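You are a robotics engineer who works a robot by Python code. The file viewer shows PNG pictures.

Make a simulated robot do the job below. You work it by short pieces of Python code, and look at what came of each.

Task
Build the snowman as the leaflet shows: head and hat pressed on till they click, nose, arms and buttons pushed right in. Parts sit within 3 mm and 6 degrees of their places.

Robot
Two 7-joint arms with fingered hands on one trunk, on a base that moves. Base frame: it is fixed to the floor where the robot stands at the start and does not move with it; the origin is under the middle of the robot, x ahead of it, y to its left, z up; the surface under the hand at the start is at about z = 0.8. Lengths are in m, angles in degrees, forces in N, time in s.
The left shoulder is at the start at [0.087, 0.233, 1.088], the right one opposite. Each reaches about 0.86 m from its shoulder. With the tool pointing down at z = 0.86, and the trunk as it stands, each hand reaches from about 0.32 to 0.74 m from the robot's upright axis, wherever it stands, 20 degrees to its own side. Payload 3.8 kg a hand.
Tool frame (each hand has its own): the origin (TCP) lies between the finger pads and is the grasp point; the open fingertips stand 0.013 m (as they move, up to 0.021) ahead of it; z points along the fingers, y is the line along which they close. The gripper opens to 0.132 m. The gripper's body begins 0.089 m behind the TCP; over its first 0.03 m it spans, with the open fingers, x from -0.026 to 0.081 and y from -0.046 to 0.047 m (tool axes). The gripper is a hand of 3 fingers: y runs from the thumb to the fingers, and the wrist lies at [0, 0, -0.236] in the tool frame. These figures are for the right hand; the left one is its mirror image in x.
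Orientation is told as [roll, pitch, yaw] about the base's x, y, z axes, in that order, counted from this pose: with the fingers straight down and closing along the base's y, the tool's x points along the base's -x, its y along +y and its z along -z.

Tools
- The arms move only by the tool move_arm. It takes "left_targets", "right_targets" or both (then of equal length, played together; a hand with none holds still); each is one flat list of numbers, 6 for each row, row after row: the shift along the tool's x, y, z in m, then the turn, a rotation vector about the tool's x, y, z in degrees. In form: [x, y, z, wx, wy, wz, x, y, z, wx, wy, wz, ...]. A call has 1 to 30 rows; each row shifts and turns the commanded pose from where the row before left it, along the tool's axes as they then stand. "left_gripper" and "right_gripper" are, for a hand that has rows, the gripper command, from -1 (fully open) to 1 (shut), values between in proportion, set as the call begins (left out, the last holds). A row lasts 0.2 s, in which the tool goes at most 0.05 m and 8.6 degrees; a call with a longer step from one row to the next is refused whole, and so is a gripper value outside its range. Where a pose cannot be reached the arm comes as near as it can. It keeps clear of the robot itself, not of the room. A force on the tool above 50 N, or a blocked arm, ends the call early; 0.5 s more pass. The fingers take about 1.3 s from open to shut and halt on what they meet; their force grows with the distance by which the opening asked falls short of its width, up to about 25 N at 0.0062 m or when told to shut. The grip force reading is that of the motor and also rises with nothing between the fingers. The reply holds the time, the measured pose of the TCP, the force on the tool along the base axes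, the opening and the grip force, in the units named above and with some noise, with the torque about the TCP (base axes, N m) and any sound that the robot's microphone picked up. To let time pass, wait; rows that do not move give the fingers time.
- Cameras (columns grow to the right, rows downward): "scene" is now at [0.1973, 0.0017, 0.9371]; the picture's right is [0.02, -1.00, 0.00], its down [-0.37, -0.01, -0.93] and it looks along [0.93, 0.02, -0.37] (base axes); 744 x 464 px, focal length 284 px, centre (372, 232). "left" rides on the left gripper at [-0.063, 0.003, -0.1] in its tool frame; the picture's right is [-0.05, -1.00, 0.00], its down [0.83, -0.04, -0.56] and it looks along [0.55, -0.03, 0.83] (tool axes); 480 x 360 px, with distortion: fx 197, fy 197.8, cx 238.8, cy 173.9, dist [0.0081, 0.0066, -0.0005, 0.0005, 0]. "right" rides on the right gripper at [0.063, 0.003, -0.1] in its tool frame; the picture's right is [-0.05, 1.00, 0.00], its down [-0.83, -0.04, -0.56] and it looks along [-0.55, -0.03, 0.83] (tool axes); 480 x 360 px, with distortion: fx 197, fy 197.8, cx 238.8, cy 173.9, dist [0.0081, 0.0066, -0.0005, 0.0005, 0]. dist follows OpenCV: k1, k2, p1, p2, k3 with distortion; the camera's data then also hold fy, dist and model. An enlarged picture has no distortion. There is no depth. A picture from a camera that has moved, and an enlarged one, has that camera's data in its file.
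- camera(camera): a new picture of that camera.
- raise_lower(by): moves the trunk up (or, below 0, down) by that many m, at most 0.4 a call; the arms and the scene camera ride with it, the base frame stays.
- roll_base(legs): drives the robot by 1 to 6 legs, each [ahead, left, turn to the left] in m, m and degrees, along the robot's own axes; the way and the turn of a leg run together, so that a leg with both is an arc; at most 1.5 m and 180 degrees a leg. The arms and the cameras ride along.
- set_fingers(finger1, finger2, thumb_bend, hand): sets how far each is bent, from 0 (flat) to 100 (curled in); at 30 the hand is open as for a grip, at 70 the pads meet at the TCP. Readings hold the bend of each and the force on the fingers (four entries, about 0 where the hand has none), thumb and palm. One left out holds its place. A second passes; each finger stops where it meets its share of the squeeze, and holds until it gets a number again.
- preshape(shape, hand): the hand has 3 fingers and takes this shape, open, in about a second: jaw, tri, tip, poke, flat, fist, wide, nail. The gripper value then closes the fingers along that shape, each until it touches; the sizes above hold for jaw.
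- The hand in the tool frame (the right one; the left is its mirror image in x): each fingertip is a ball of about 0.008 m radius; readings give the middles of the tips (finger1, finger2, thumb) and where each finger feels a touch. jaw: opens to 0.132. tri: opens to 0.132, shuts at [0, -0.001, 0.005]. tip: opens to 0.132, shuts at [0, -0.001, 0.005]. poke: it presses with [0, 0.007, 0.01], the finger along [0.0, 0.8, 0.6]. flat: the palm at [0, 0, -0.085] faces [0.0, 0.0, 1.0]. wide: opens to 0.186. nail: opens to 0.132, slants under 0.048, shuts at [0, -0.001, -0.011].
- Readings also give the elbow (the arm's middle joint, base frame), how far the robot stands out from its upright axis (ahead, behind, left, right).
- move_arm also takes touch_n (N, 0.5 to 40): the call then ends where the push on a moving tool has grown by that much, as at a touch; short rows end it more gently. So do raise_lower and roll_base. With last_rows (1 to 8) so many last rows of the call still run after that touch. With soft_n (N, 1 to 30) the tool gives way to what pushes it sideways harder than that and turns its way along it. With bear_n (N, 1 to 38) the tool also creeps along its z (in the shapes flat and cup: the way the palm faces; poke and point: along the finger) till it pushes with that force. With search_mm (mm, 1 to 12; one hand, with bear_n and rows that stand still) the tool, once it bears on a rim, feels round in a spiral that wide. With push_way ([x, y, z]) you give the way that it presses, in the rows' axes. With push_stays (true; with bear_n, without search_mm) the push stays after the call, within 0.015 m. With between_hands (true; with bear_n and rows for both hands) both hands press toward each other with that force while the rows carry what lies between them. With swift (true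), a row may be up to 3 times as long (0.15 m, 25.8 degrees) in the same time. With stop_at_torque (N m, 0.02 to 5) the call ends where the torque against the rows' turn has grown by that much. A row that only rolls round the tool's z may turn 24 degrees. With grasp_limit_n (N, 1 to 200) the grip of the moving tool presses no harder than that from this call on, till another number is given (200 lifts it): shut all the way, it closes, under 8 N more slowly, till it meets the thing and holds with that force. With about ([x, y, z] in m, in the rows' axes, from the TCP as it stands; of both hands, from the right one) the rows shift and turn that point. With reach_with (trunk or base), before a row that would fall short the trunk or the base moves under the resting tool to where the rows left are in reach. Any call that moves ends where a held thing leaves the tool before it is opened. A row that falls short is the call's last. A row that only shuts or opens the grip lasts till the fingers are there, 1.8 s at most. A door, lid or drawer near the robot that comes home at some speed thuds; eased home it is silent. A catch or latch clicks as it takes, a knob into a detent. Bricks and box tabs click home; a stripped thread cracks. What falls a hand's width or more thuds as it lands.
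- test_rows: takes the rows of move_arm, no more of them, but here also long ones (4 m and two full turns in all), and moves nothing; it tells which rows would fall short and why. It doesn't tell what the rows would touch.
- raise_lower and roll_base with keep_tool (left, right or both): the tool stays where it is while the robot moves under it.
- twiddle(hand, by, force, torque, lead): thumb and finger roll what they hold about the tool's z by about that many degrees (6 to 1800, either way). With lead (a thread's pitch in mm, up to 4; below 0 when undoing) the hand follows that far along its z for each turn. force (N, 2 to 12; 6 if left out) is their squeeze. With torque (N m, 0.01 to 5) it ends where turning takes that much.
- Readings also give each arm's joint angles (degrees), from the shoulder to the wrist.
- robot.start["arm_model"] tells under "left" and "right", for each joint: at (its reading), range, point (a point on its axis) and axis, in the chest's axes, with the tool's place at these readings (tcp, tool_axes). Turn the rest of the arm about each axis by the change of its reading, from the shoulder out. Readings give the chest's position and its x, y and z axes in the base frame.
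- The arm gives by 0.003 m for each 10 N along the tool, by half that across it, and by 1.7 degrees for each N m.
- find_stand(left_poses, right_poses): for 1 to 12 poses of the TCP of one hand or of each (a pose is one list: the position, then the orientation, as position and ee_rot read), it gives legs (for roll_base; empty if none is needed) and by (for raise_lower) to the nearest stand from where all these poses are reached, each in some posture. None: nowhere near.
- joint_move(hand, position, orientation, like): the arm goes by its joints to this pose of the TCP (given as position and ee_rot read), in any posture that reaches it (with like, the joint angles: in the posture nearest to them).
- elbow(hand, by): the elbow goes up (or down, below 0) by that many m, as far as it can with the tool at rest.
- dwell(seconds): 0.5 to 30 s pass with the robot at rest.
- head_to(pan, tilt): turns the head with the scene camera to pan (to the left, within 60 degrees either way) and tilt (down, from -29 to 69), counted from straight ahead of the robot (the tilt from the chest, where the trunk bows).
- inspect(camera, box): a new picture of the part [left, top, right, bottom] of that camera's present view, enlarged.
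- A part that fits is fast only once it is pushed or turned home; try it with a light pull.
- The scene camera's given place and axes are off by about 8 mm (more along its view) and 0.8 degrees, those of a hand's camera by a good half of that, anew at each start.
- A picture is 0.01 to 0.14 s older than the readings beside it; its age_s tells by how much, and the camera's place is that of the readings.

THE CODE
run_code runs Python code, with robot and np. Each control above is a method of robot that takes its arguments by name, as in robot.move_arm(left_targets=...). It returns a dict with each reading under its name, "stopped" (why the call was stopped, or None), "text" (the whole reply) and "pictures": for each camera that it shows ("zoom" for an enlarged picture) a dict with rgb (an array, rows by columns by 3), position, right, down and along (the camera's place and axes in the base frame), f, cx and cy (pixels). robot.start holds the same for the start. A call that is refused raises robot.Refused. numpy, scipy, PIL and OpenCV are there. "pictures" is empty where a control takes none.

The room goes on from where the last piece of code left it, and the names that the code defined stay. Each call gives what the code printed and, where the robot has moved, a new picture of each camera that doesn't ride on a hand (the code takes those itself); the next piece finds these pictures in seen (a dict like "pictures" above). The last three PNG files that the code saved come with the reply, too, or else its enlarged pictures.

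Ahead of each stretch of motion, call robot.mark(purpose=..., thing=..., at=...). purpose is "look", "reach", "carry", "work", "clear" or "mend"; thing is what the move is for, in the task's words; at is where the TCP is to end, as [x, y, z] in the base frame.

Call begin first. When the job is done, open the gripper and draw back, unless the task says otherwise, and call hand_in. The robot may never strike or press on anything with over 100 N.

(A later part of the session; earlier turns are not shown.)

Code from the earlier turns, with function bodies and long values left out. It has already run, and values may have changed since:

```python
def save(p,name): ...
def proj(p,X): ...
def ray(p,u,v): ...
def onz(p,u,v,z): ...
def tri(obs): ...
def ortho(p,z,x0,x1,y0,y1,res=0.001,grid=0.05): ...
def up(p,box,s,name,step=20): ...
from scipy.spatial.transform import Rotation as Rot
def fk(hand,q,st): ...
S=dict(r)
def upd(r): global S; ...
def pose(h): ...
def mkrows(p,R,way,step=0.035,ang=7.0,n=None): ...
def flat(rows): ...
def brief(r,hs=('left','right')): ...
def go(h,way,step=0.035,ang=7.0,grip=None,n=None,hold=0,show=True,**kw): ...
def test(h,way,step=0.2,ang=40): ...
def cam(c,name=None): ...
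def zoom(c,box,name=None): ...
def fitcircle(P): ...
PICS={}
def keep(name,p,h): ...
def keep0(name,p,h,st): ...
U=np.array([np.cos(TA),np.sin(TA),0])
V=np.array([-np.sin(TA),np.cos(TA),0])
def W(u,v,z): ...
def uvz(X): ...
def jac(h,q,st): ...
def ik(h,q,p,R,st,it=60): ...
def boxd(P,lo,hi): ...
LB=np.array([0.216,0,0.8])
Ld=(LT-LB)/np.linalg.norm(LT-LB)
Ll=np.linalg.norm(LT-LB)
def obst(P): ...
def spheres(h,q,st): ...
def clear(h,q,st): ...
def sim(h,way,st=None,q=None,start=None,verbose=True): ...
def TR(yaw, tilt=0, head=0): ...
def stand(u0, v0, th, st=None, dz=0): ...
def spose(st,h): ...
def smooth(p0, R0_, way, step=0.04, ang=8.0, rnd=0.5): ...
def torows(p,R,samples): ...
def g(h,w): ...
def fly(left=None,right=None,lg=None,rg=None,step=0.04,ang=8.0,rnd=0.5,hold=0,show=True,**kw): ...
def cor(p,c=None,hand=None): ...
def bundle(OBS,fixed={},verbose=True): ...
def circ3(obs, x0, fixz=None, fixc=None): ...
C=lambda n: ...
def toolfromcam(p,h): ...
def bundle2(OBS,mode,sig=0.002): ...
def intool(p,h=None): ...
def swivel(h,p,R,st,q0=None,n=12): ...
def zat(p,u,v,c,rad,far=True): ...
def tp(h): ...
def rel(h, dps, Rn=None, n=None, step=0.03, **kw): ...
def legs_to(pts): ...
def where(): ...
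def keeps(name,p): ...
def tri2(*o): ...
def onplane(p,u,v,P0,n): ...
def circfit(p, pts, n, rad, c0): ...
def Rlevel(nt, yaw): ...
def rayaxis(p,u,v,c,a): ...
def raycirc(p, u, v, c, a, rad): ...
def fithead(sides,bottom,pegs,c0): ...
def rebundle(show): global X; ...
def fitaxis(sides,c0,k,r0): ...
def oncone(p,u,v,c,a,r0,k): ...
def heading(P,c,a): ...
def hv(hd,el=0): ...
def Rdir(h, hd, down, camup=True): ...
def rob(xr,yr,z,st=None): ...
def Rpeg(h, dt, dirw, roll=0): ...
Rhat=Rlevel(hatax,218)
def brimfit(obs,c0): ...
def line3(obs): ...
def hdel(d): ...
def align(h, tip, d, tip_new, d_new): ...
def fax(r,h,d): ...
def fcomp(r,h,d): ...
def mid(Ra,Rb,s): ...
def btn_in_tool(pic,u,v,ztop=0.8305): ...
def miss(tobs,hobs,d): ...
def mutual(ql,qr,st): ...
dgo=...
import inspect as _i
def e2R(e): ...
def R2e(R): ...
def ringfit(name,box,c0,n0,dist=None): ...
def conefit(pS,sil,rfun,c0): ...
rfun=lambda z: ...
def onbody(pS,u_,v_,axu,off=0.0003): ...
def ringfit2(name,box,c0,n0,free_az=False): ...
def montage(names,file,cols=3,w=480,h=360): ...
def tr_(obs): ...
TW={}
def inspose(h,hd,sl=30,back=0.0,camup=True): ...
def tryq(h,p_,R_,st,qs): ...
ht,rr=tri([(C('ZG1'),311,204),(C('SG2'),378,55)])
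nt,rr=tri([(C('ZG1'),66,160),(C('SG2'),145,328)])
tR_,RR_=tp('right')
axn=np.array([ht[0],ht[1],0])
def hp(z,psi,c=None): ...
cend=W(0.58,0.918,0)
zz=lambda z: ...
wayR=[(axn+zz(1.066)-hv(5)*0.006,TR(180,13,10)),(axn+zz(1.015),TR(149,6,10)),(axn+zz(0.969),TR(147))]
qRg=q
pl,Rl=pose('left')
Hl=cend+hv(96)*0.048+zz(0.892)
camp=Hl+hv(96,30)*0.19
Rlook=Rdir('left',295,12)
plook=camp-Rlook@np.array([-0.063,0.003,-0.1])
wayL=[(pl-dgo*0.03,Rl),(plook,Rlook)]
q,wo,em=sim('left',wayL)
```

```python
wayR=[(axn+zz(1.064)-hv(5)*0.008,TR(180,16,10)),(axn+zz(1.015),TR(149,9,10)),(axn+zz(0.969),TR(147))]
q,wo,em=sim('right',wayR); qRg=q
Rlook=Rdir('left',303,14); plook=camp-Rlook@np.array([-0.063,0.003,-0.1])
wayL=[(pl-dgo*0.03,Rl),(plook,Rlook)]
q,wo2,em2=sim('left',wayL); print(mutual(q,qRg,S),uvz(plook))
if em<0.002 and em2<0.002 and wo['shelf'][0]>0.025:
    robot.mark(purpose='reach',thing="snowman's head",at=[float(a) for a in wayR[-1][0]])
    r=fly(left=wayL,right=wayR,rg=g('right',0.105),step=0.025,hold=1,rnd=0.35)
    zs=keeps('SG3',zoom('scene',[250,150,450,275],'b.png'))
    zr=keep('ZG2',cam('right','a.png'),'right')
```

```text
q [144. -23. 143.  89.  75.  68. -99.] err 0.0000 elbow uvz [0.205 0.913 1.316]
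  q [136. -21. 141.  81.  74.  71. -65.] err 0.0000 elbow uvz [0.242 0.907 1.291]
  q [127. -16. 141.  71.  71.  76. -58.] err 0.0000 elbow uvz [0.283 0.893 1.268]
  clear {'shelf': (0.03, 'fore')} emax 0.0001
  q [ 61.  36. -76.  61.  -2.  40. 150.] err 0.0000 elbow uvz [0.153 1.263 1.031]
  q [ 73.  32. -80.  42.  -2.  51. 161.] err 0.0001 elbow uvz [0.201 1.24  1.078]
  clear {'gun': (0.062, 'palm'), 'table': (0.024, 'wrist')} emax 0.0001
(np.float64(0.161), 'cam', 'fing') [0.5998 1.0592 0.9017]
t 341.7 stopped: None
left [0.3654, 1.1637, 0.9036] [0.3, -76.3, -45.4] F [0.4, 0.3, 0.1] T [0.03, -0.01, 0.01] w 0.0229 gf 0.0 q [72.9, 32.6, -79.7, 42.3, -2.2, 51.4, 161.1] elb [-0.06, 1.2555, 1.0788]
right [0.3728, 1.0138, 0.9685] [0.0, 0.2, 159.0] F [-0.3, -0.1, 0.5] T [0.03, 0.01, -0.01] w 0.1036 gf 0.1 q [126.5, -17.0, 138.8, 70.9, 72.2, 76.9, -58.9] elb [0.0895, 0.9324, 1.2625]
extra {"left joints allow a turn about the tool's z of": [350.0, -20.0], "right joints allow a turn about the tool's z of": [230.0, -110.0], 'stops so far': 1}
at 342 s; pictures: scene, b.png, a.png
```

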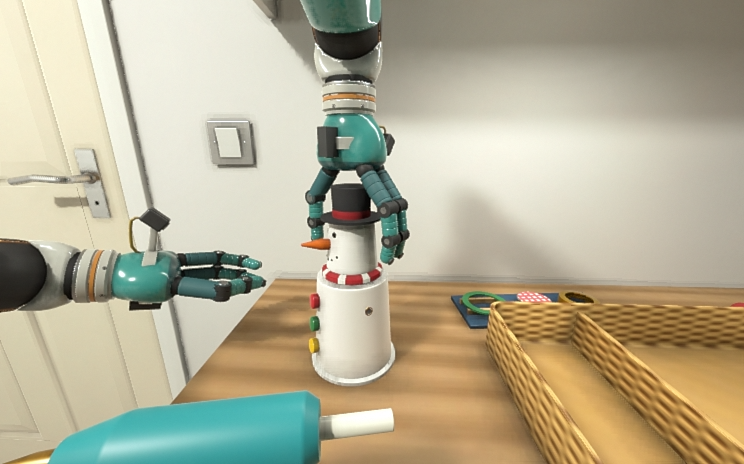

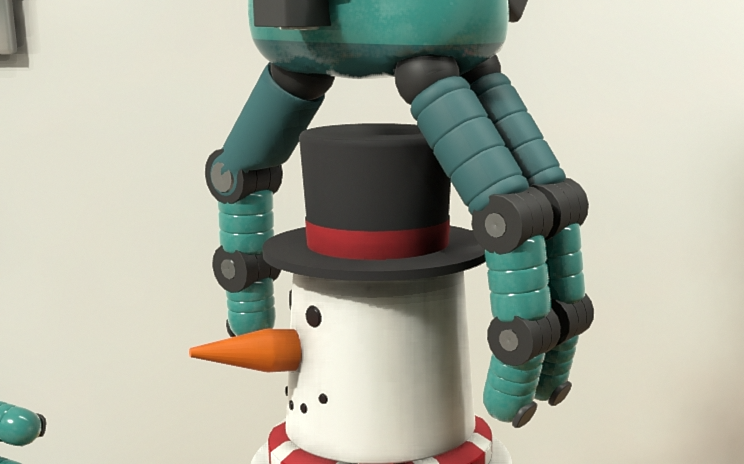

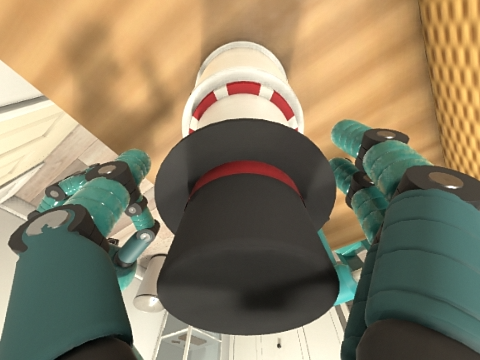

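```python
robot.mark(purpose='carry',thing='snowman',at=[float(a) for a in cend+zz(0.966)])
r=upd(robot.move_arm(right_targets=[0,0,0.003,0,0,0]+[0]*6*5,right_gripper=1,grasp_limit_n=20)); brief(r,('right',))
print(S['right_fingertips'],S['right_finger forces'])
zs=keeps('SG4',zoom('scene',[250,150,450,275],'b.png'))
zl=keep('ZG3',zoom('left',[140,0,380,180],'a.png'),'left')
```

```text
t 343.4 stopped: None
right [0.3711, 1.0123, 0.9661] [0.0, 0.2, 159.1] F [-0.3, -0.7, -0.4] T [0.0, 0.0, 0.02] w 0.0718 gf 0.1 q [126.3, -17.2, 138.8, 71.1, 72.4, 76.7, -59.0] elb [0.0911, 0.9339, 1.2617]
extra {'left_mean force': [-0.36, 0.08, -0.01], 'right_mean force': [-0.13, 0.23, -0.06], 'right_touch': [None, [-0.0101, 0.0319, 0.0059], None], "right joints allow a turn about the tool's z of": [230.0, -110.0], 'stops so far': 1}
[[0.0114, 0.0418, 0.0055], [-0.0124, 0.0396, 0.0046], [0.0003, -0.0472, 0.0038]] [0.0, 0.6, 0.1, 0.0, 0.0, 0.0]
at 344 s; pictures: scene, b.png, a.png
```

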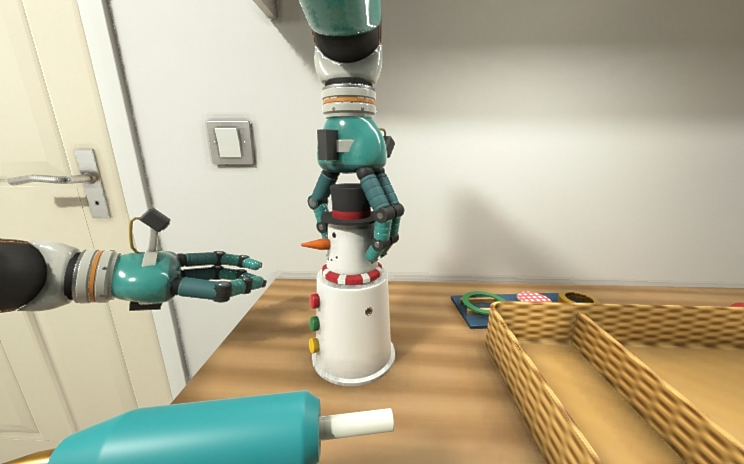

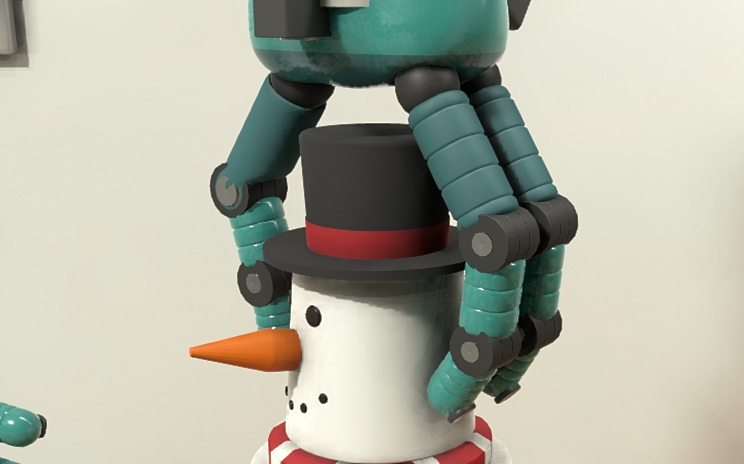

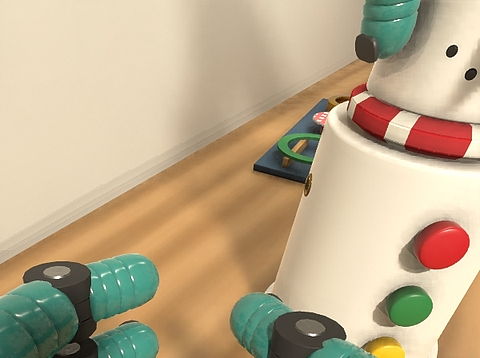

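```python
r=upd(robot.dwell(seconds=0.6)); brief(r,('right',))
print(S['right_fingertips'],S['right_finger forces'])
```

```text
t 344.7 stopped: None
right [0.3711, 1.0125, 0.9658] [0.1, 0.2, 159.1] F [0.6, -0.2, -0.3] T [-0.04, 0.01, 0.01] w 0.0542 gf 20.1 q [126.3, -17.2, 138.8, 71.1, 72.4, 76.6, -59.0] elb [0.0911, 0.9339, 1.2617]
extra {'left_mean force': [-0.12, -0.37, 0.12], 'right_mean force': [0.22, -0.39, 0.08], 'right_touch': [[0.0104, 0.0311, 0.0042], [-0.0102, 0.0333, 0.0043], [0.0008, -0.0273, 0.0056]], 'stops so far': 1}
[[0.0116, 0.0355, 0.0053], [-0.0113, 0.038, 0.0051], [0.0, -0.0336, 0.0038]] [8.4, 8.4, 0.0, 0.1, 16.6, 0.0]
at 345 s; pictures: scene
```

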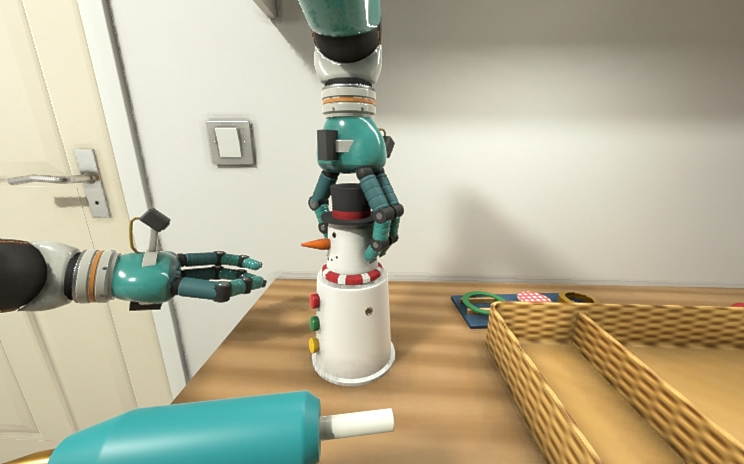

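```python
pr,Rr=pose('right')
Rz=lambda a:Rot.from_euler('z',a,degrees=True).as_matrix()
pe=cend+zz(pr[2])
r=fly(right=[(pr+zz(0.009),Rr),(pe+zz(0.009),Rz(65.5)@Rr)],step=0.006,ang=6,rnd=0.03,hold=2)
print(S['right_fingertips'],S['right_finger forces'])
if not r['stopped']:
    r=rel('right',[zz(-0.011)],step=0.003,touch_n=5.5,hold=3)
zs=keeps('SG5',zoom('scene',[220,170,500,400],'b.png'))
```

```text
t 348.0 stopped: None
right [0.3765, 1.0186, 0.976] [-0.2, 0.2, -135.5] F [-0.9, 0.3, -6.6] T [0.0, 0.03, 0.0] w 0.0538 gf 20.4 q [125.0, -16.6, 136.4, 68.1, 73.2, 78.8, -123.2] elb [0.0918, 0.9343, 1.2613]
extra {'left_mean force': [0.17, -0.15, 0.1], 'right_mean force': [-0.02, 0.35, -6.83], 'right_touch': [[0.0096, 0.0312, 0.0062], [-0.0102, 0.0318, 0.0063], [-0.0006, -0.028, 0.0053]], "right joints allow a turn about the tool's z of": [290.0, -50.0], 'stops so far': 1}
[[0.0116, 0.0355, 0.0053], [-0.0113, 0.038, 0.0051], [0.0, -0.0336, 0.0038]] [9.4, 8.7, 0.1, 0.0, 17.9, 0.1]
t 349.9 stopped: stopped in row 7 (right hand): the force on the tool changed by as much as was asked; the commanded pose now lies on the row's line, as far along as the tool got
right [0.3777, 1.0206, 0.9673] [-0.1, 0.1, -135.6] F [0.5, 0.1, -3.5] T [-0.01, -0.04, 0.0] w 0.0537 gf 19.7 q [124.0, -16.7, 136.4, 67.7, 73.5, 78.1, -122.9] elb [0.0991, 0.9313, 1.2563]
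extra {'left_mean force': [-0.29, 0.2, -0.04], 'right_mean force': [-0.14, 1.42, -2.1], 'right_touch': [[0.0098, 0.0319, 0.0048], [-0.0097, 0.0321, 0.0055], [-0.0001, -0.0287, 0.005]], "right joints allow a turn about the tool's z of": [290.0, -50.0], 'stops so far': 1, 'stopped in row 7 (right hand)': "the force on the tool changed by as much as was asked; the commanded pose now lies on the row's line, as far along as the tool got"}
at 350 s; pictures: scene, b.png
```

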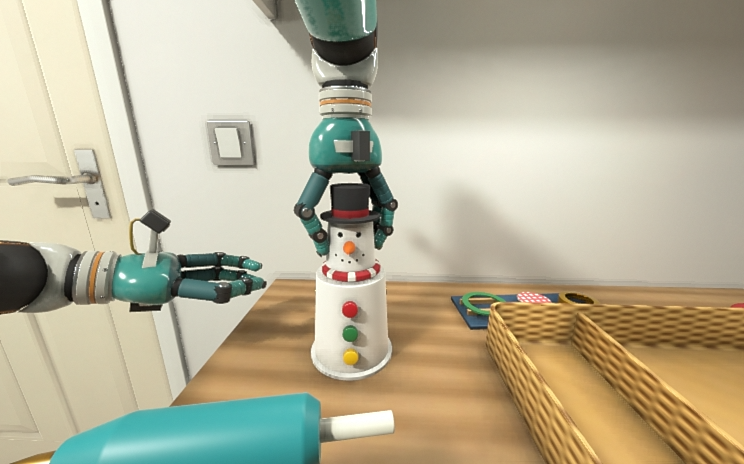

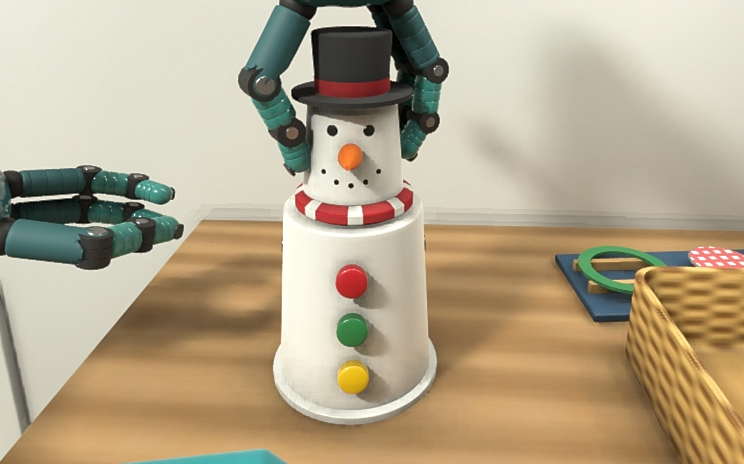

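```python
th=where()[2]
prR=rob(0.505,-0.11,1.10); RrR=TR(205+th,10,5+th)
robot.mark(purpose='clear',thing='snowman',at=[float(a) for a in prR])
r=upd(robot.move_arm(right_targets=[0,0,0.0008,0,0,0]))
r=upd(robot.move_arm(right_targets=[0]*6,right_gripper=g('right',0.105),grasp_limit_n=200)); brief(r,('right',))
cL=keep('PG6',cam('left','a.png'),'left'); a_=proj(C('PG6'),Hl)[0]; print(a_)
zl=keep('ZG6',zoom('left',[a_[0]-20,a_[1]-15,a_[0]+20,a_[1]+15],'b.png'),'left')
```

```text
t 351.9 stopped: None
right [0.378, 1.0194, 0.9642] [-0.1, 0.1, -135.6] F [0.9, 0.0, -0.1] T [-0.03, 0.01, -0.01] w 0.1047 gf 0.1 q [123.8, -16.7, 136.4, 67.5, 73.6, 77.9, -122.9] elb [0.0971, 0.9304, 1.256]
extra {'left_mean force': [-0.12, 0.08, -0.08], 'right_mean force': [-0.32, 0.57, 0.02], "right joints allow a turn about the tool's z of": [290.0, -50.0], 'stops so far': 1}
[320.5504 122.924 ]
at 352 s; pictures: scene, a.png, b.png
```

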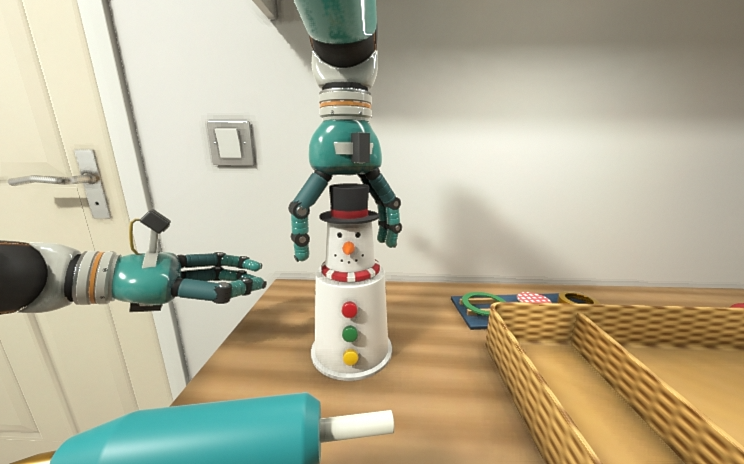

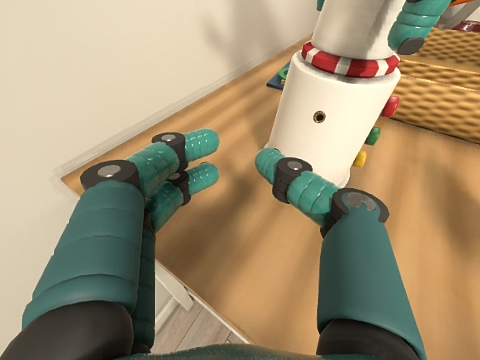

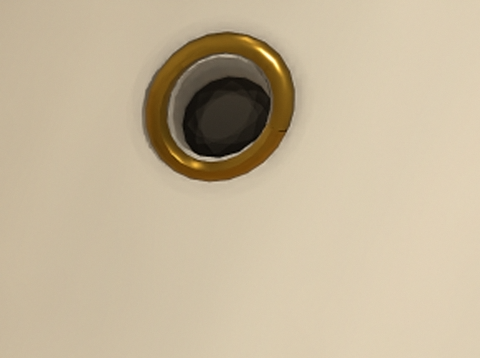

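```python
zs=keeps('SG7',zoom('scene',[300,290,400,353],'a.png'))
up(PICS['ZG6'],(130,15,310,195),4,'b.png')
```

```text
at 352 s; pictures: a.png, b.png
```

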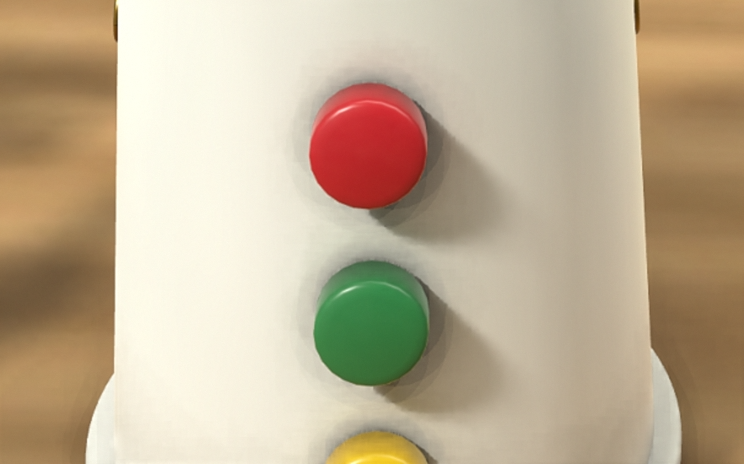

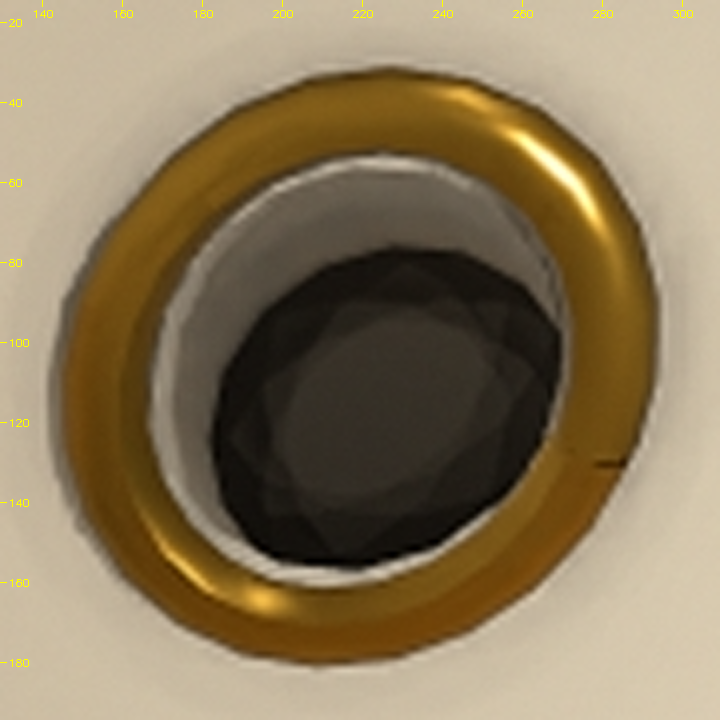

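```python
HL,rr=tri([(C('ZG6'),219.5,106.3),(C('SG7'),117.5,20)]); print(uvz(HL),rr)
pZ=C('ZG6'); o_=np.array(pZ['position']); D_=np.linalg.norm(HL-o_); print(D_,hdel(o_-HL))
for dep in (0.018,0.022):
    far=o_+ray(pZ,229,122)*(D_+dep); print(dep,hdel(HL-far))
axu,res=conefit(C('SG7'),[(117,60),(115,200),(114,350),(637,60),(644,200),(651,340)],rfun,[0.58,0.918]); print(axu,np.round(res,2))
rb,rr=tri([(C('PG6'),397,105),(C('SG7'),368,152)]); print('red face',uvz(rb),rr)
print(uvz(onz(C('SG7'),636,14,HL[2])))
ringfit2('ZG6',(135,20,305,190),HL,(96,3.6),True)
```

```text
[0.5777 0.9642 0.8955] [0.0006 0.0006]
0.1921933582711392 [97.  28.3]
0.018 [94.1 29.4]
0.022 [94.5 29.2]
[0.587  0.9171] [ 0.06  0.07 -0.13  0.05  0.   -0.05]
red face [0.5249 0.9117 0.9013] [0.0003 0.0003]
[0.583  0.8685 0.8955]
0.7 [217.96 107.88   4.3    4.91  94.39] rms 0.027 slope 32.458588349368725
0.85 [217.98 107.84   4.15   4.75  94.28] rms 0.026 slope 32.59330777129488
at 352 s; pictures: none, as the robot has not moved
```

```python
T1=W(0.5847,-0.3584,0.893); T2=W(0.675,-0.3742,0.893)
qR0=np.array([145.8,-23,139,91.5,74,81,140]); qL0=np.array([97,23,-101,60,-75,65,70])
for stn in [(0.035,-0.06,-3),(0.06,-0.06,0),(0.05,-0.10,-5),(0.035,-0.09,-10),(0.035,-0.10,-20),(0.03,-0.11,-25)]:
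    st=stand(*stn); print(stn)
    for nm,Tt in (('T1',T1),('T2',T2)):
        q_,e_,k_,d_=tryq('right',Tt,TR(270),st,qR0); print('   R',nm,np.round(q_),'%.4f'%e_,k_,d_)
        for yw in (90,):
            q_,e_,k_,d_=tryq('left',Tt,TR(yw),st,qL0); print('   L',nm,yw,np.round(q_),'%.4f'%e_,k_,d_)
print(S['stands out'],S['trunk travel left (down, up)'])
```

```text
(0.035, -0.06, -3)
   R T1 [113.  -4. 137.  70.  74.  69. 138.] 0.0000 rwall 0.057
   L T1 90 [105. -14. -92.  20. -73.  70.  56.] 0.0871 leaflet 0.043
   R T2 [ 95.  15. 124.  16.  74.  81. 165.] 0.0082 rwall 0.041
   L T2 90 [102. -10. -92.  20. -74.  63.  53.] 0.1460 leaflet 0.042
(0.06, -0.06, 0)
   R T1 [116.  -4. 138.  82.  76.  67. 131.] 0.0002 rwall 0.057
   L T1 90 [106. -23. -90.   3. -73.  75.  49.] 0.0882 leaflet 0.04
   R T2 [103.   9. 133.  45.  70.  74. 151.] 0.0000 rwall 0.041
   L T2 90 [104. -14. -92.  20. -74.  64.  54.] 0.1396 leaflet 0.045
(0.05, -0.1, -5)
   R T1 [116. -11. 139.  73.  75.  69. 141.] 0.0001 rwall 0.057
   L T1 90 [104. -11. -93.  20. -72.  74.  55.] 0.0522 leaflet 0.051
   R T2 [ 97.  10. 131.  17.  67.  80. 169.] 0.0002 rwall 0.041
   L T2 90 [102.  -7. -93.  20. -73.  67.  52.] 0.1107 leaflet 0.049
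(0.035, -0.09, -10)
   R T1 [113. -10. 137.  59.  72.  71. 148.] 0.0000 rwall 0.057
   L T1 90 [103.  -7. -93.  20. -72.  74.  56.] 0.0522 leaflet 0.051
   R T2 [ 96.   7. 115.  12.  83.  80. 167.] 0.0310 rwall 0.043
   L T2 90 [101.  -3. -93.  20. -73.  67.  52.] 0.1103 leaflet 0.049
(0.035, -0.1, -20)
   R T1 [109. -11. 136.  35.  68.  76. 160.] 0.0001 rwall 0.057
   L T1 90 [100.   2. -94.  20. -72.  78.  57.] 0.0187 leaflet 0.053
   R T2 [101.  -6. 122.  19.  76.  75. 167.] 0.0603 rwall 0.042
   L T2 90 [ 98.   6. -94.  20. -72.  71.  53.] 0.0754 leaflet 0.054
(0.03, -0.11, -25)
   R T1 [100. -10. 106.  11.  92.  83. 172.] 0.0077 leaflet 0.053
   L T1 90 [ 98.   3. -96.  11. -69.  82.  52.] 0.0011 leaflet 0.044
   R T2 [102. -13. 112.  20.  88.  73. 166.] 0.0755 rwall 0.043
   L T2 90 [ 97.  11. -94.  20. -72.  73.  52.] 0.0578 leaflet 0.056
[0.68, 0.28, 0.384, 0.321] [-0.478, 0.003]
at 352 s; pictures: none, as the robot has not moved
```

```python
def pickpose(h,Tb,al=25,fw=0,back=0):
    # contact centre: 2.5 mm toward the far prong, z 0.885
    R_=TR(90 if h=='left' else 270,al,270)
    R_=Rot.from_rotvec(-V*np.radians(fw)).as_matrix()@R_
    c=np.array([Tb[0],Tb[1],0.8853])-V*0.0001*al
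    return c-R_[:,2]*(0.0048+back),R_
print(U,V,pickpose('left',T1,25,5)[1][:,2]@U)
for stn in [(0.05,-0.10,-5),(0.06,-0.10,-3),(0.06,-0.11,-6),(0.07,-0.11,-3)]:
    st=stand(*stn); print(stn)
    for al,fw in ((25,0),(25,3),(15,0)):
        q1_,e_,k_,d_=tryq('right',*pickpose('right',T2,al,fw),st,qR0); print('   R',al,fw,np.round(q1_),'%.4f'%e_,k_,d_,end=' ')
        q2_,e_,k_,d_=tryq('left',*pickpose('left',T1,al,fw),st,qL0); print('   L',np.round(q2_),'%.4f'%e_,k_,d_)
axc=W(0.5805,0.9165,0)
def inspose2(h,hd,al=25,back=0.0):
    R_=Rdir(h,hd+180,30+al,True); H=axc+hv(hd)*0.048+zz(0.8955)
    return H+hv(hd,30)*(0.062+back)-R_[:,2]*0.005,R_
for stn in [(0.015,0.825,21),(0.02,0.825,10),(0.015,0.72,20),(0.015,0.62,20),(0.015,0.62,35)]:
    st=stand(*stn)
    q1_,e_,k_,d_=tryq('right',*inspose2('right',274.3,25,0.035),st,[112,0,140,80,100,90,135]); print(stn,'R',np.round(q1_),'%.4f'%e_,k_,d_,end=' ')
    q2_,e_,k_,d_=tryq('left',*inspose2('left',94.3,25,0.035),st,[85,38,-90,53,-16,60,160]); print(' L',np.round(q2_),'%.4f'%e_,k_,d_)
print(LB,Ld,Ll)
```

```text
[0.9781 0.2079 0.    ] [-0.2079  0.9781  0.    ] 0.07898992833716571
(0.05, -0.1, -5)
   R 25 0 [ 91.  -8.  83.  30.  90.  83. 172.] 0.0108 leaflet 0.01    L [ 98. -12. -81.   7. -65.  65.  36.] 0.0063 leaflet 0.028
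   R 25 3 [ 91. -10.  83.  34.  90.  81. 172.] 0.0050 leaflet 0.005    L [ 98.  -6. -84.  21. -68.  59.  44.] 0.0001 leaflet 0.033
   R 15 0 [ 93.  -1.  93.  23.  90.  83. 172.] 0.0028 leaflet 0.03    L [101.  -8. -89.  20. -67.  65.  49.] 0.0225 leaflet 0.043
(0.06, -0.1, -3)
   R 25 0 [ 96.  -8. 103.  35.  72.  79. 172.] 0.0002 leaflet 0.026    L [ 99. -14. -80.   6. -66.  65.  36.] 0.0058 leaflet 0.028
   R 25 3 [102. -10. 122.  43.  57.  68. 172.] 0.0001 leaflet 0.05    L [ 98.  -7. -84.  22. -68.  59.  45.] 0.0001 leaflet 0.034
   R 15 0 [103.  -3. 127.  38.  61.  73. 167.] 0.0001 leaflet 0.062    L [101. -19. -85.   2. -68.  70.  40.] 0.0223 leaflet 0.031
(0.06, -0.11, -6)
   R 25 0 [ 91. -11.  82.  32.  90.  84. 172.] 0.0089 leaflet 0.007    L [ 97.   1. -85.  33. -68.  59.  50.] 0.0000 leaflet 0.042
   R 25 3 [ 91. -13.  82.  36.  90.  82. 172.] 0.0034 leaflet 0.003    L [ 97.   4. -87.  40. -71.  55.  55.] 0.0001 leaflet 0.048
   R 15 0 [ 97.  -3. 107.  26.  76.  80. 172.] 0.0002 leaflet 0.039    L [100. -15. -85.   3. -68.  71.  41.] 0.0096 leaflet 0.034
(0.07, -0.11, -3)
   R 25 0 [102. -10. 120.  41.  58.  73. 172.] 0.0002 leaflet 0.047    L [ 98.  -3. -84.  29. -68.  60.  48.] 0.0001 leaflet 0.04
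   R 25 3 [104. -13. 124.  48.  57.  67. 171.] 0.0001 leaflet 0.055    L [ 98.   0. -86.  37. -71.  56.  54.] 0.0000 leaflet 0.046
   R 15 0 [105.  -6. 128.  45.  61.  71. 165.] 0.0000 rwall 0.062    L [101. -18. -85.   3. -69.  71.  41.] 0.0121 leaflet 0.034
(0.015, 0.825, 21) R [116.   3. 137.  90. 100.  92. 129.] 0.0000 shelf 0.1  L [ 101.   20. -122.   24.   -7.   78.  172.] 0.0000 shelf 0.135
(0.02, 0.825, 10) R [117.  -4. 140.  78. 100.  90. 137.] 0.0001 shelf 0.107  L [ 108.   44. -128.   59.   -5.   59.  172.] 0.0000 shelf 0.127
(0.015, 0.72, 20) R [119.  -6. 141.  83. 104.  86. 142.] 0.0001 shelf 0.108  L [ 93.  26. -98.  13. -31.  88. 167.] 0.0177 shelf 0.135
(0.015, 0.62, 20) R [120. -11. 143.  71. 106.  79. 157.] 0.0000 shelf 0.113  L [ 91.  34. -98.  13. -31.  90. 160.] 0.0504 gun 0.123
(0.015, 0.62, 35) R [120.  -3. 140.  90. 107.  82. 146.] 0.0000 shelf 0.106  L [ 96.  19. -98.  13. -32.  85. 161.] 0.0970 gun 0.09
[0.216 0.    0.8  ] [0.4795 0.     0.8775] 0.30654526582545677
at 352 s; pictures: none, as the robot has not moved
```

```python
th=where()[2]; pr,Rr=pose('right'); pl,Rl=pose('left')
prR=rob(0.505,-0.20,1.06); RrR=TR(273+th,7,th)
upR=[(pr+zz(0.055),TR(205,7,10)),(pr+zz(0.108)-hv(5)*0.012,TR(190,15,10))]
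q,wo,em=sim('right',upR)
qRr,e_=ik('right',np.r_[q[:6],140],prR,RrR,S,150); print(np.round(qRr),e_,{k:round(v[0],3) for k,v in clear('right',qRr,S).items() if v[0]<0.1})
# joint-space line
for s_ in np.linspace(0,1,6):
    qq=q+(qRr-q)*s_; print(np.round(uvz(jac('right',qq,S)[1]),3),{k:round(v[0],3) for k,v in clear('right',qq,S).items() if v[0]<0.06})
Rride=TR(110+th,5,-35+th); pride=rob(0.44,0.15,1.10)
wayL=[(pl+hv(130)*0.04+zz(0.09),mid(Rl,Rride,0.35)),(pride,Rride)]
qLr,wo,em=sim('left',wayL)
s0=dict(S); s0['left_position']=pride; s0['left_ee_rot']=R2e(Rride); s0['right_position']=prR; s0['right_ee_rot']=R2e(RrR)
for stn in [(0.015,0.55,-3),(0.015,0.1,-3),(0.065,-0.105,-4)]:
    st=stand(*stn,st=s0); print(stn,{k:round(v[0],3) for k,v in clear('right',qRr,st).items() if v[0]<0.08},{k:round(v[0],3) for k,v in clear('left',qLr,st).items() if v[0]<0.08},mutual(qLr,qRr,st))
sp=lambda h,st:(np.array(st[h+'_position']),e2R(st[h+'_ee_rot']))
pR,RR=pickpose('right',T2,10,3); pL,RL=pickpose('left',T1,25,3)
qRh,_,_=sim('right',[(pR+zz(0.10)-U*0.01,RR)],st=st,q=qRr,start=sp('right',st))
qRp,_,_=sim('right',[(pR,RR)],st=st,q=qRh,start=(pR+zz(0.10)-U*0.01,RR))
qLp,_,_=sim('left',[(pL+V*0.06+zz(0.10),RL),(pL-RL[:,2]*0.03,RL),(pL,RL)],st=st,q=qLr,start=sp('left',st))
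print(mutual(qLp,qRh,st),mutual(qLr,qRp,st))
```

```text
q [ 131.  -20.  135.   76.   76.   77. -119.] err 0.0000 elbow uvz [0.256 0.904 1.28 ]
  q [ 143.  -23.  139.   86.   75.   72. -107.] err 0.0000 elbow uvz [0.211 0.912 1.312]
  clear {'shelf': (0.017, 'fore')} emax 0.0001
[141. -15. 138.  95.  72.  75. 134.] 2.894686641828396e-06 {'shelf': 0.009}
[0.57  0.917 1.072] {'shelf': 0.026}
[0.569 0.897 1.07 ] {'shelf': 0.02}
[0.568 0.878 1.068] {'shelf': 0.016}
[0.565 0.859 1.066] {'shelf': 0.012}
[0.562 0.84  1.063] {'shelf': 0.01}
[0.557 0.822 1.06 ] {'shelf': 0.009}
  q [ 91.  21. -90.   7. -15.  99. 125.] err 0.0383 elbow uvz [0.259 1.164 1.151]
  q [123.  65. -97. 106. -64.  78.  80.] err 0.0000 elbow uvz [0.103 1.297 1.362]
  clear {'shelf': (0.062, 'fore')} emax 0.0383
(0.015, 0.55, -3) {'shelf': 0.056} {} (np.float64(0.168), 'fore', 'upper')
(0.015, 0.1, -3) {} {} (np.float64(0.168), 'fore', 'upper')
(0.065, -0.105, -4) {'rwall': 0.071} {'shelf': 0.061} (np.float64(0.168), 'fore', 'upper')
  q [118.  -5. 131.  55.  63.  75. 156.] err 0.0001 elbow uvz [ 0.374 -0.228  1.253]
  clear {'rwall': (0.063, 'wrist')} emax 0.0001
  q [107.  -5. 131.  48.  65.  68. 160.] err 0.0000 elbow uvz [ 0.386 -0.247  1.195]
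  clear {'leaflet': (0.076, 'upper'), 'rwall': (0.063, 'wrist'), 'bwall': (0.071, 'palm')} emax 0.0000
  q [107.  19. -89.  60. -65.  57.  61.] err 0.0000 elbow uvz [0.424 0.057 1.242]
  q [101.   6. -90.  44. -67.  55.  56.] err 0.0001 elbow uvz [ 0.407 -0.003  1.187]
  q [ 99.  -0. -90.  35. -66.  55.  52.] err 0.0002 elbow uvz [ 0.393 -0.028  1.164]
  clear {'leaflet': (0.048, 'upper'), 'shelf': (0.066, 'fore')} emax 0.0002
(np.float64(0.021), 'wrist', 'fing') (np.float64(0.201), 'wrist', 'upper')
at 352 s; pictures: none, as the robot has not moved
```

```python
prR=rob(0.50,-0.20,1.055); RrR=TR(273+th,13,th-5)
upR=[(pr+zz(0.055),TR(205,9,10)),(pr+zz(0.106)-hv(5)*0.015,TR(190,18,10))]
q,wo,em=sim('right',upR)
qRr,e_=ik('right',np.r_[q[:6],140],prR,RrR,S,150); print(np.round(qRr),e_)
for s_ in np.linspace(0,1,6):
    qq=q+(qRr-q)*s_; print(np.round(uvz(jac('right',qq,S)[1]),3),{k:round(v[0],3) for k,v in clear('right',qq,S).items() if v[0]<0.06})
wayL=[(pl+hv(160)*0.10+zz(0.10),mid(Rl,Rride,0.3)),(pride,Rride)]
qLr,wo,em=sim('left',wayL)
st=stand(0.065,-0.105,-4)
phov=np.array([T2[0],T2[1],1.07])-U*0.005; Rhov=TR(270,8,0)
qRh,e_=ik('right',qRr,phov,Rhov,st,150); print(np.round(qRh),e_,mutual(qLp,qRh,st),{k:round(v[0],3) for k,v in clear('right',qRh,st).items() if v[0]<0.08})
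print(uvz(pl+hv(160)*0.10),uvz(pride))
```

```text
q [ 132.  -21.  135.   78.   77.   75. -120.] err 0.0000 elbow uvz [0.247 0.908 1.279]
  q [ 146.  -23.  145.   90.   75.   65. -108.] err 0.0000 elbow uvz [0.197 0.912 1.323]
  clear {'shelf': (0.026, 'fore')} emax 0.0001
[146. -16. 144. 103.  75.  66. 130.] 1.6154821171969546e-05
[0.567 0.917 1.07 ] {'shelf': 0.041}
[0.566 0.897 1.068] {'shelf': 0.038}
[0.565 0.877 1.065] {'shelf': 0.036}
[0.562 0.858 1.062] {'shelf': 0.036}
[0.558 0.839 1.059] {'shelf': 0.037}
[0.552 0.821 1.055] {'shelf': 0.039}
  q [ 86.  41. -83.  43. -18.  84. 136.] err 0.0000 elbow uvz [0.203 1.267 1.164]
  q [113.  66. -84. 106. -69.  85.  83.] err 0.0000 elbow uvz [0.112 1.311 1.329]
  clear {} emax 0.0000
[127.   2. 137.  57.  65.  78. 150.] 1.2183046650555148e-05 (np.float64(0.044), 'wrist', 'fing') {'rwall': 0.041}
[0.5047 1.0949 0.9022] [0.3706 1.1259 1.1   ]
at 352 s; pictures: none, as the robot has not moved
```

```python
prR=rob(0.50,-0.20,1.068)
pU=pr+zz(0.116)-hv(5)*0.02
upR=[(pr+zz(0.06),TR(205,9,10)),(pU,TR(185,18,10))]
rollR=[(pU+(prR-pU)*s_,TR(185-(185+360-273-th)*s_,18-5*s_,10+(th-15)*s_)) for s_ in (0.33,0.66,1.0)]
q,wo,em=sim('right',upR+rollR)
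if em<0.002 and wo['shelf'][0]>0.02:
    robot.mark(purpose='clear',thing='snowman',at=[float(a) for a in prR])
    r=fly(left=wayL,right=upR,lg=g('left',0.032),step=0.035,rnd=0.4)
    if not r['stopped']:
        r=go('right',rollR,step=0.03,ang=17,grip=g('right',0.032),swift=True)
```

```text
q [ 133.  -21.  135.   78.   77.   75. -120.] err 0.0000 elbow uvz [0.247 0.907 1.281]
  q [ 148.  -23.  145.   90.   74.   66. -103.] err 0.0000 elbow uvz [0.192 0.911 1.328]
  q [146. -23. 141.  95.  77.  69. -27.] err 0.0001 elbow uvz [0.198 0.911 1.324]
  q [144. -23. 137.  99.  80.  73.  50.] err 0.0001 elbow uvz [0.207 0.911 1.317]
  q [140. -22. 132. 102.  81.  77. 129.] err 0.0001 elbow uvz [0.22  0.909 1.309]
  clear {'shelf': (0.022, 'fore')} emax 0.0001
t 357.0 stopped: None
left [0.1277, 1.1777, 1.0995] [-2.9, 4.3, 143.2] F [0.0, 0.2, -0.1] T [0.0, 0.04, -0.01] w 0.0327 gf 0.0 q [113.5, 65.4, -84.1, 105.5, -69.0, 84.4, 83.5] elb [-0.1649, 1.303, 1.3336]
right [0.3576, 1.0138, 1.0813] [-1.6, 17.8, -163.1] F [-0.3, 1.1, 0.0] T [-0.01, 0.02, 0.0] w 0.1048 gf 0.0 q [147.4, -23.6, 143.8, 90.5, 74.8, 67.4, -103.7] elb [-0.0036, 0.9327, 1.3251]
extra {"left joints allow a turn about the tool's z of": [260.0, -90.0], "right joints allow a turn about the tool's z of": [270.0, -70.0], 'stops so far': 1}
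t 360.7 stopped: None
right [0.3694, 0.9156, 1.0692] [13.1, -1.5, -54.5] F [-0.2, 0.9, 1.2] T [0.02, -0.01, -0.01] w 0.0324 gf 0.1 q [139.5, -22.7, 130.3, 102.8, 82.3, 77.5, 128.6] elb [0.0281, 0.938, 1.3065]
extra {"right joints allow a turn about the tool's z of": [40.0, -300.0], 'stops so far': 1}
at 361 s; pictures: scene
```

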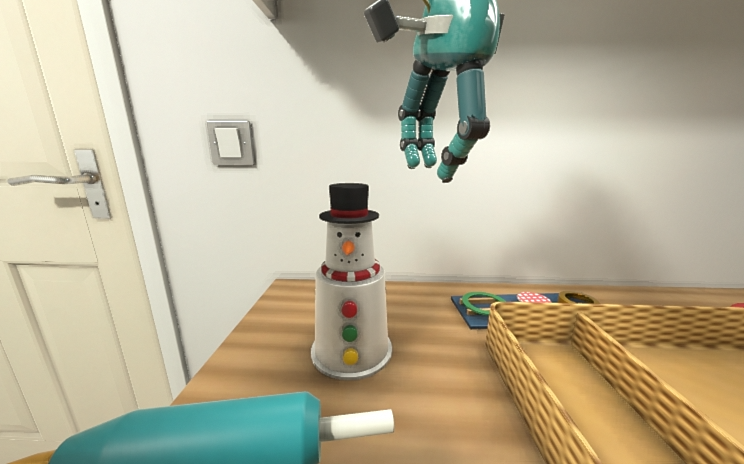

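```python
robot.mark(purpose='reach',thing='twig arms',at=[float(a) for a in pL])
r=upd(robot.roll_base(legs=legs_to([(0.015,0.55,-3),(0.02,0.08,-3),(0.06,-0.105,-3.5)]))); brief(r); print(where())
cL=keep('PH0',cam('left','a.png'),'left'); cR=keep('PH1',cam('right','b.png'),'right')
for k in ('1T','2T'): print(k,proj(C('PH0'),TW[k]),proj(C('PH1'),TW[k]))
```

```text
t 369.9 stopped: None
left [0.4915, 0.1264, 1.1001] [-2.8, 4.2, 119.0] F [-0.2, 0.2, -0.2] T [-0.05, -0.01, -0.01] w 0.0327 gf 0.1 q [113.7, 65.4, -84.0, 105.4, -68.9, 84.6, 83.6] elb [0.2802, 0.3602, 1.3325]
right [0.6027, -0.2111, 1.0686] [13.1, -2.0, -78.6] F [0.2, -0.5, -0.1] T [0.01, -0.03, 0.0] w 0.0324 gf 0.1 q [139.6, -22.9, 130.3, 102.8, 82.3, 77.4, 128.6] elb [0.2976, -0.0523, 1.302]
extra {'stops so far': 1}
[ 0.0573 -0.1057 -3.8   ]
1T [[213.0119 241.1186]] [[239.3634 110.4018]]
2T [[243.3097 249.2068]] [[299.1603 112.7834]]
at 370 s; pictures: scene, a.png, b.png
```

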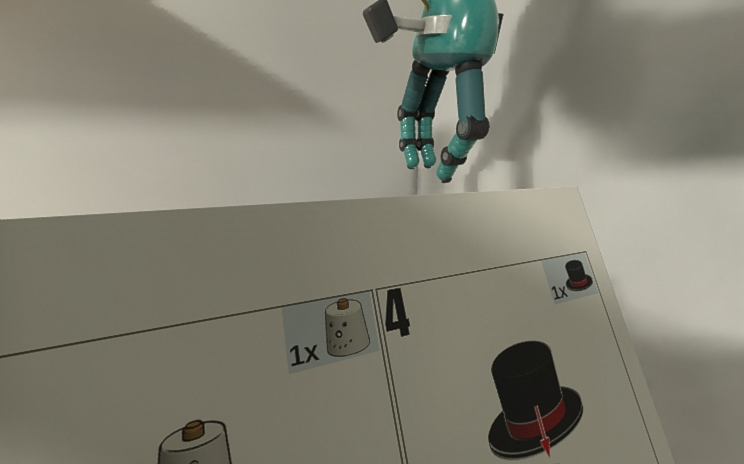

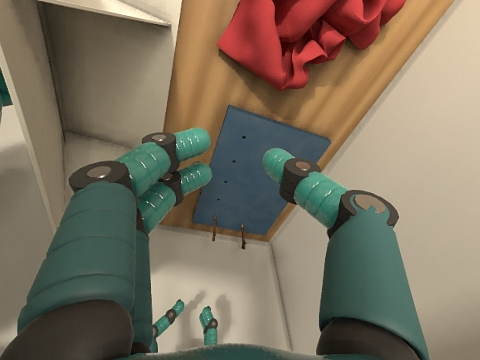

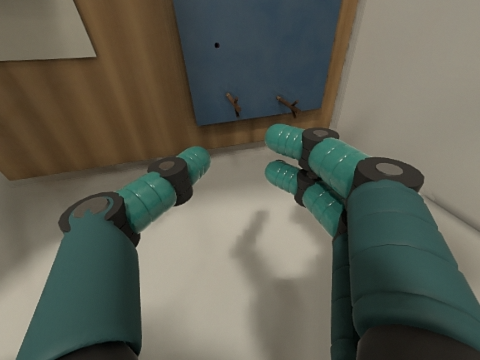

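```python
zl=keep('ZH0',zoom('left',[195,208,261,257],'a.png'),'left'); zr=keep('ZH1',zoom('right',[215,72,311,144],'b.png'),'right')
for k in TW: print(k,np.round(proj(C('ZH0'),TW[k])[0]),np.round(proj(C('ZH1'),TW[k])[0]))
```

```text
1A [141. 203.] [112. 134.]
1B [122. 241.] [117. 224.]
1T [131. 242.] [122. 191.]
1b [141.  66.] [ 67. 115.]
2A [362. 264.] [414. 150.]
2B [338. 298.] [403. 232.]
2T [351. 300.] [420. 203.]
2b [338. 128.] [316. 130.]
at 370 s; pictures: a.png, b.png
```

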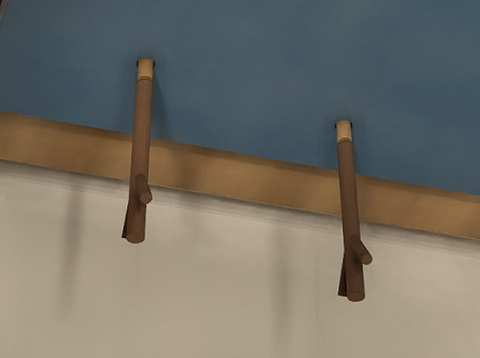

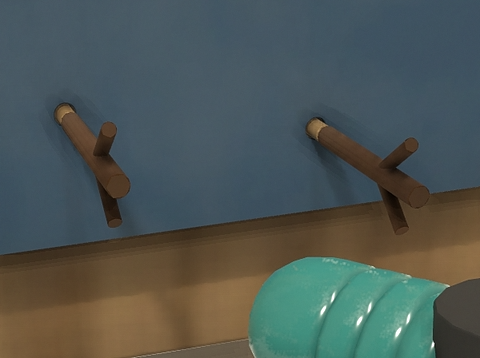

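```python
for k,(a_,b_) in {'1T':((135.5,238),(118.5,187)),'1A':((146,198),(108,130)),'2T':((356,297),(419,197)),'2A':((367,259),(411,145)),'1b':((146,63),(64,113)),'2b':((343,125),(315,127))}.items():
    P_,rr=tri([(C('ZH0'),*a_),(C('ZH1'),*b_)]); print(k,np.round(uvz(P_),4),np.round(rr,4),np.round(1e3*(uvz(P_)-uvz(TW[k])),1))
pL,RL=pickpose('left',T1,25,3)
wayL=[(pL+V*0.075+zz(0.11),RL),(pL-RL[:,2]*0.028,RL)]
wayR=[(phov,Rhov)]
ql_,wo,em=sim('left',wayL+[(pL,RL)]); qr_,wo2,em2=sim('right',wayR); print(mutual(ql_,qr_,S))
print(test('left',wayL+[(pL,RL)])); print(test('right',wayR+[pickpose('right',T2,10,3)]))
```

```text
1T [ 0.5853 -0.3582  0.8983] [0.001 0.001] [ 0.5  0.7 -1.4]
1A [ 0.585  -0.3449  0.8905] [0.0011 0.0011] [ 0.4  0.7 -1.9]
2T [ 0.6761 -0.3736  0.8981] [0.0008 0.0008] [ 0.9  1.3 -1.1]
2A [ 0.6762 -0.3606  0.8898] [0.0009 0.0009] [ 1.2  0.8 -2.4]
1b [ 0.5852 -0.3572  0.8192] [0.0013 0.0013] [ 0.6  0.6 -1.6]
2b [ 0.6759 -0.373   0.8187] [0.001 0.001] [ 1.2  0.8 -1.7]
  q [103.  19. -80.  59. -73.  63.  62.] err 0.0000 elbow uvz [0.419 0.072 1.224]
  q [ 99.   1. -81.  36. -74.  60.  53.] err 0.0001 elbow uvz [ 0.39  -0.013  1.168]
  q [ 97.  -7. -80.  22. -73.  60.  46.] err 0.0001 elbow uvz [ 0.367 -0.047  1.15 ]
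  clear {'leaflet': (0.031, 'upper'), 'shelf': (0.066, 'fore')} emax 0.0001
  q [122.   1. 125.  56.  74.  84. 148.] err 0.0002 elbow uvz [ 0.369 -0.242  1.292]
  clear {'rwall': (0.041, 'wrist')} emax 0.0002
(np.float64(0.044), 'wrist', 'fing')
every row is in reach
left fingertips at the last pose, as now bent (base frame): [[0.621, -0.227, 0.879], [0.625, -0.248, 0.889], [0.671, -0.227, 0.887]]
every row is in reach
right fingertips at the last pose, as now bent (base frame): [[0.759, -0.21, 0.884], [0.765, -0.233, 0.888], [0.714, -0.232, 0.885]]
at 370 s; pictures: scene
```

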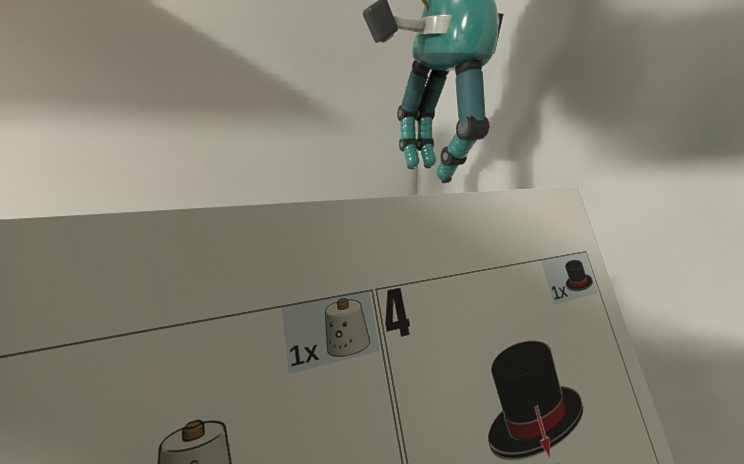

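```python
robot.mark(purpose='reach',thing='first twig arm',at=[float(a) for a in pL])
r=fly(left=wayL,right=wayR,step=0.04,hold=1,rnd=0.45)
zl=keep('ZH2',zoom('left',[170,70,310,175],'a.png'),'left'); cR=keep('PH3',cam('right','b.png'),'right')
for k in ('1T','1A','1B','1b'): print(k,np.round(proj(C('ZH2'),TW[k])[0]),np.round(proj(C('PH3'),TW[k])[0]))
```

```text
t 372.8 stopped: None
left [0.6419, -0.22, 0.9171] [-3.0, 25.1, 100.5] F [-0.8, -0.3, 0.4] T [0.01, 0.0, 0.03] w 0.0327 gf 0.1 q [98.3, 2.0, -79.8, 38.1, -75.7, 60.0, 54.0] elb [0.3861, 0.0734, 1.1654]
right [0.7354, -0.2291, 1.0702] [7.9, 0.3, -78.2] F [1.3, -0.2, 0.4] T [-0.01, -0.01, 0.07] w 0.0324 gf 0.1 q [121.0, -0.1, 122.0, 55.6, 77.2, 85.4, 148.2] elb [0.4164, -0.1583, 1.2858]
extra {"left joints allow a turn about the tool's z of": [220.0, -120.0], "right joints allow a turn about the tool's z of": [20.0, -320.0], 'stops so far': 1}
1T [240. 280.] [147.  87.]
1A [242. 209.] [145.  74.]
1B [235. 284.] [152.  96.]
1b [228.  38.] [160.  77.]
at 373 s; pictures: scene, a.png, b.png
```

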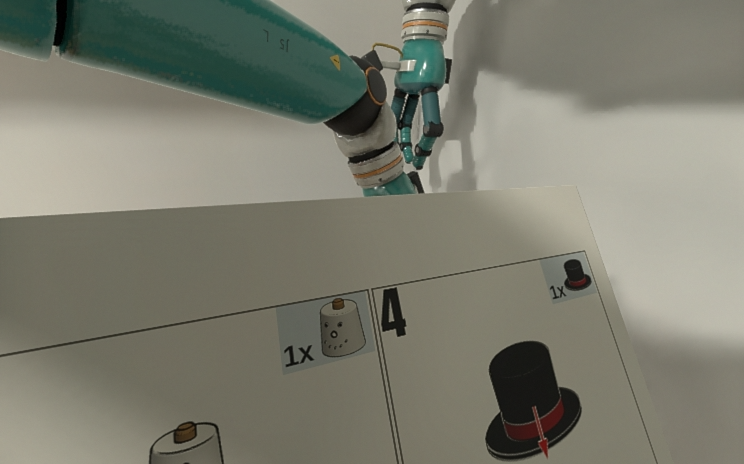

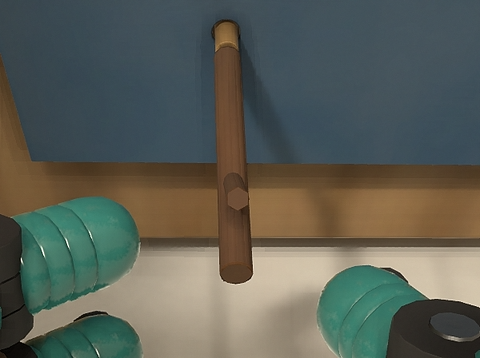

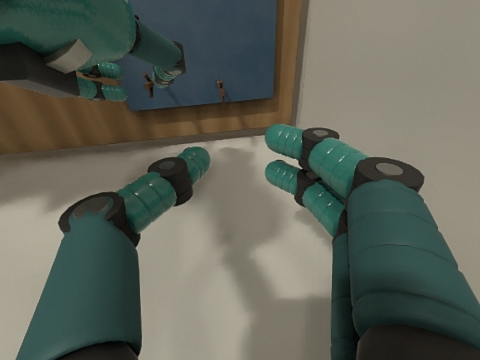

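```python
zr=keep('ZH3',zoom('right',[110,50,190,110],'b.png'),'right')
t_,R_=toolfromcam(PICS['ZH2'],'left'); print('cam-cmd',1e3*(t_-pose('left')[0]))
Tt=onz(C('ZH2'),236.5,273,0.8997); Ta=onz(C('ZH2'),238,197,0.892); Tb=onz(C('ZH2'),226,33,0.8205)
print(uvz(Tt),uvz(Ta),uvz(Tb))
for k in ('1T','1A','1B','1b'): print(k,np.round(proj(C('ZH3'),TW[k])[0]))
```

```text
cam-cmd [0.2288 1.7675 1.2261]
[ 0.5839 -0.3564  0.8997] [ 0.5839 -0.3428  0.892 ] [ 0.5839 -0.3565  0.8205]
1T [222. 221.]
1A [210. 143.]
1B [248. 276.]
1b [297. 159.]
at 373 s; pictures: b.png
```

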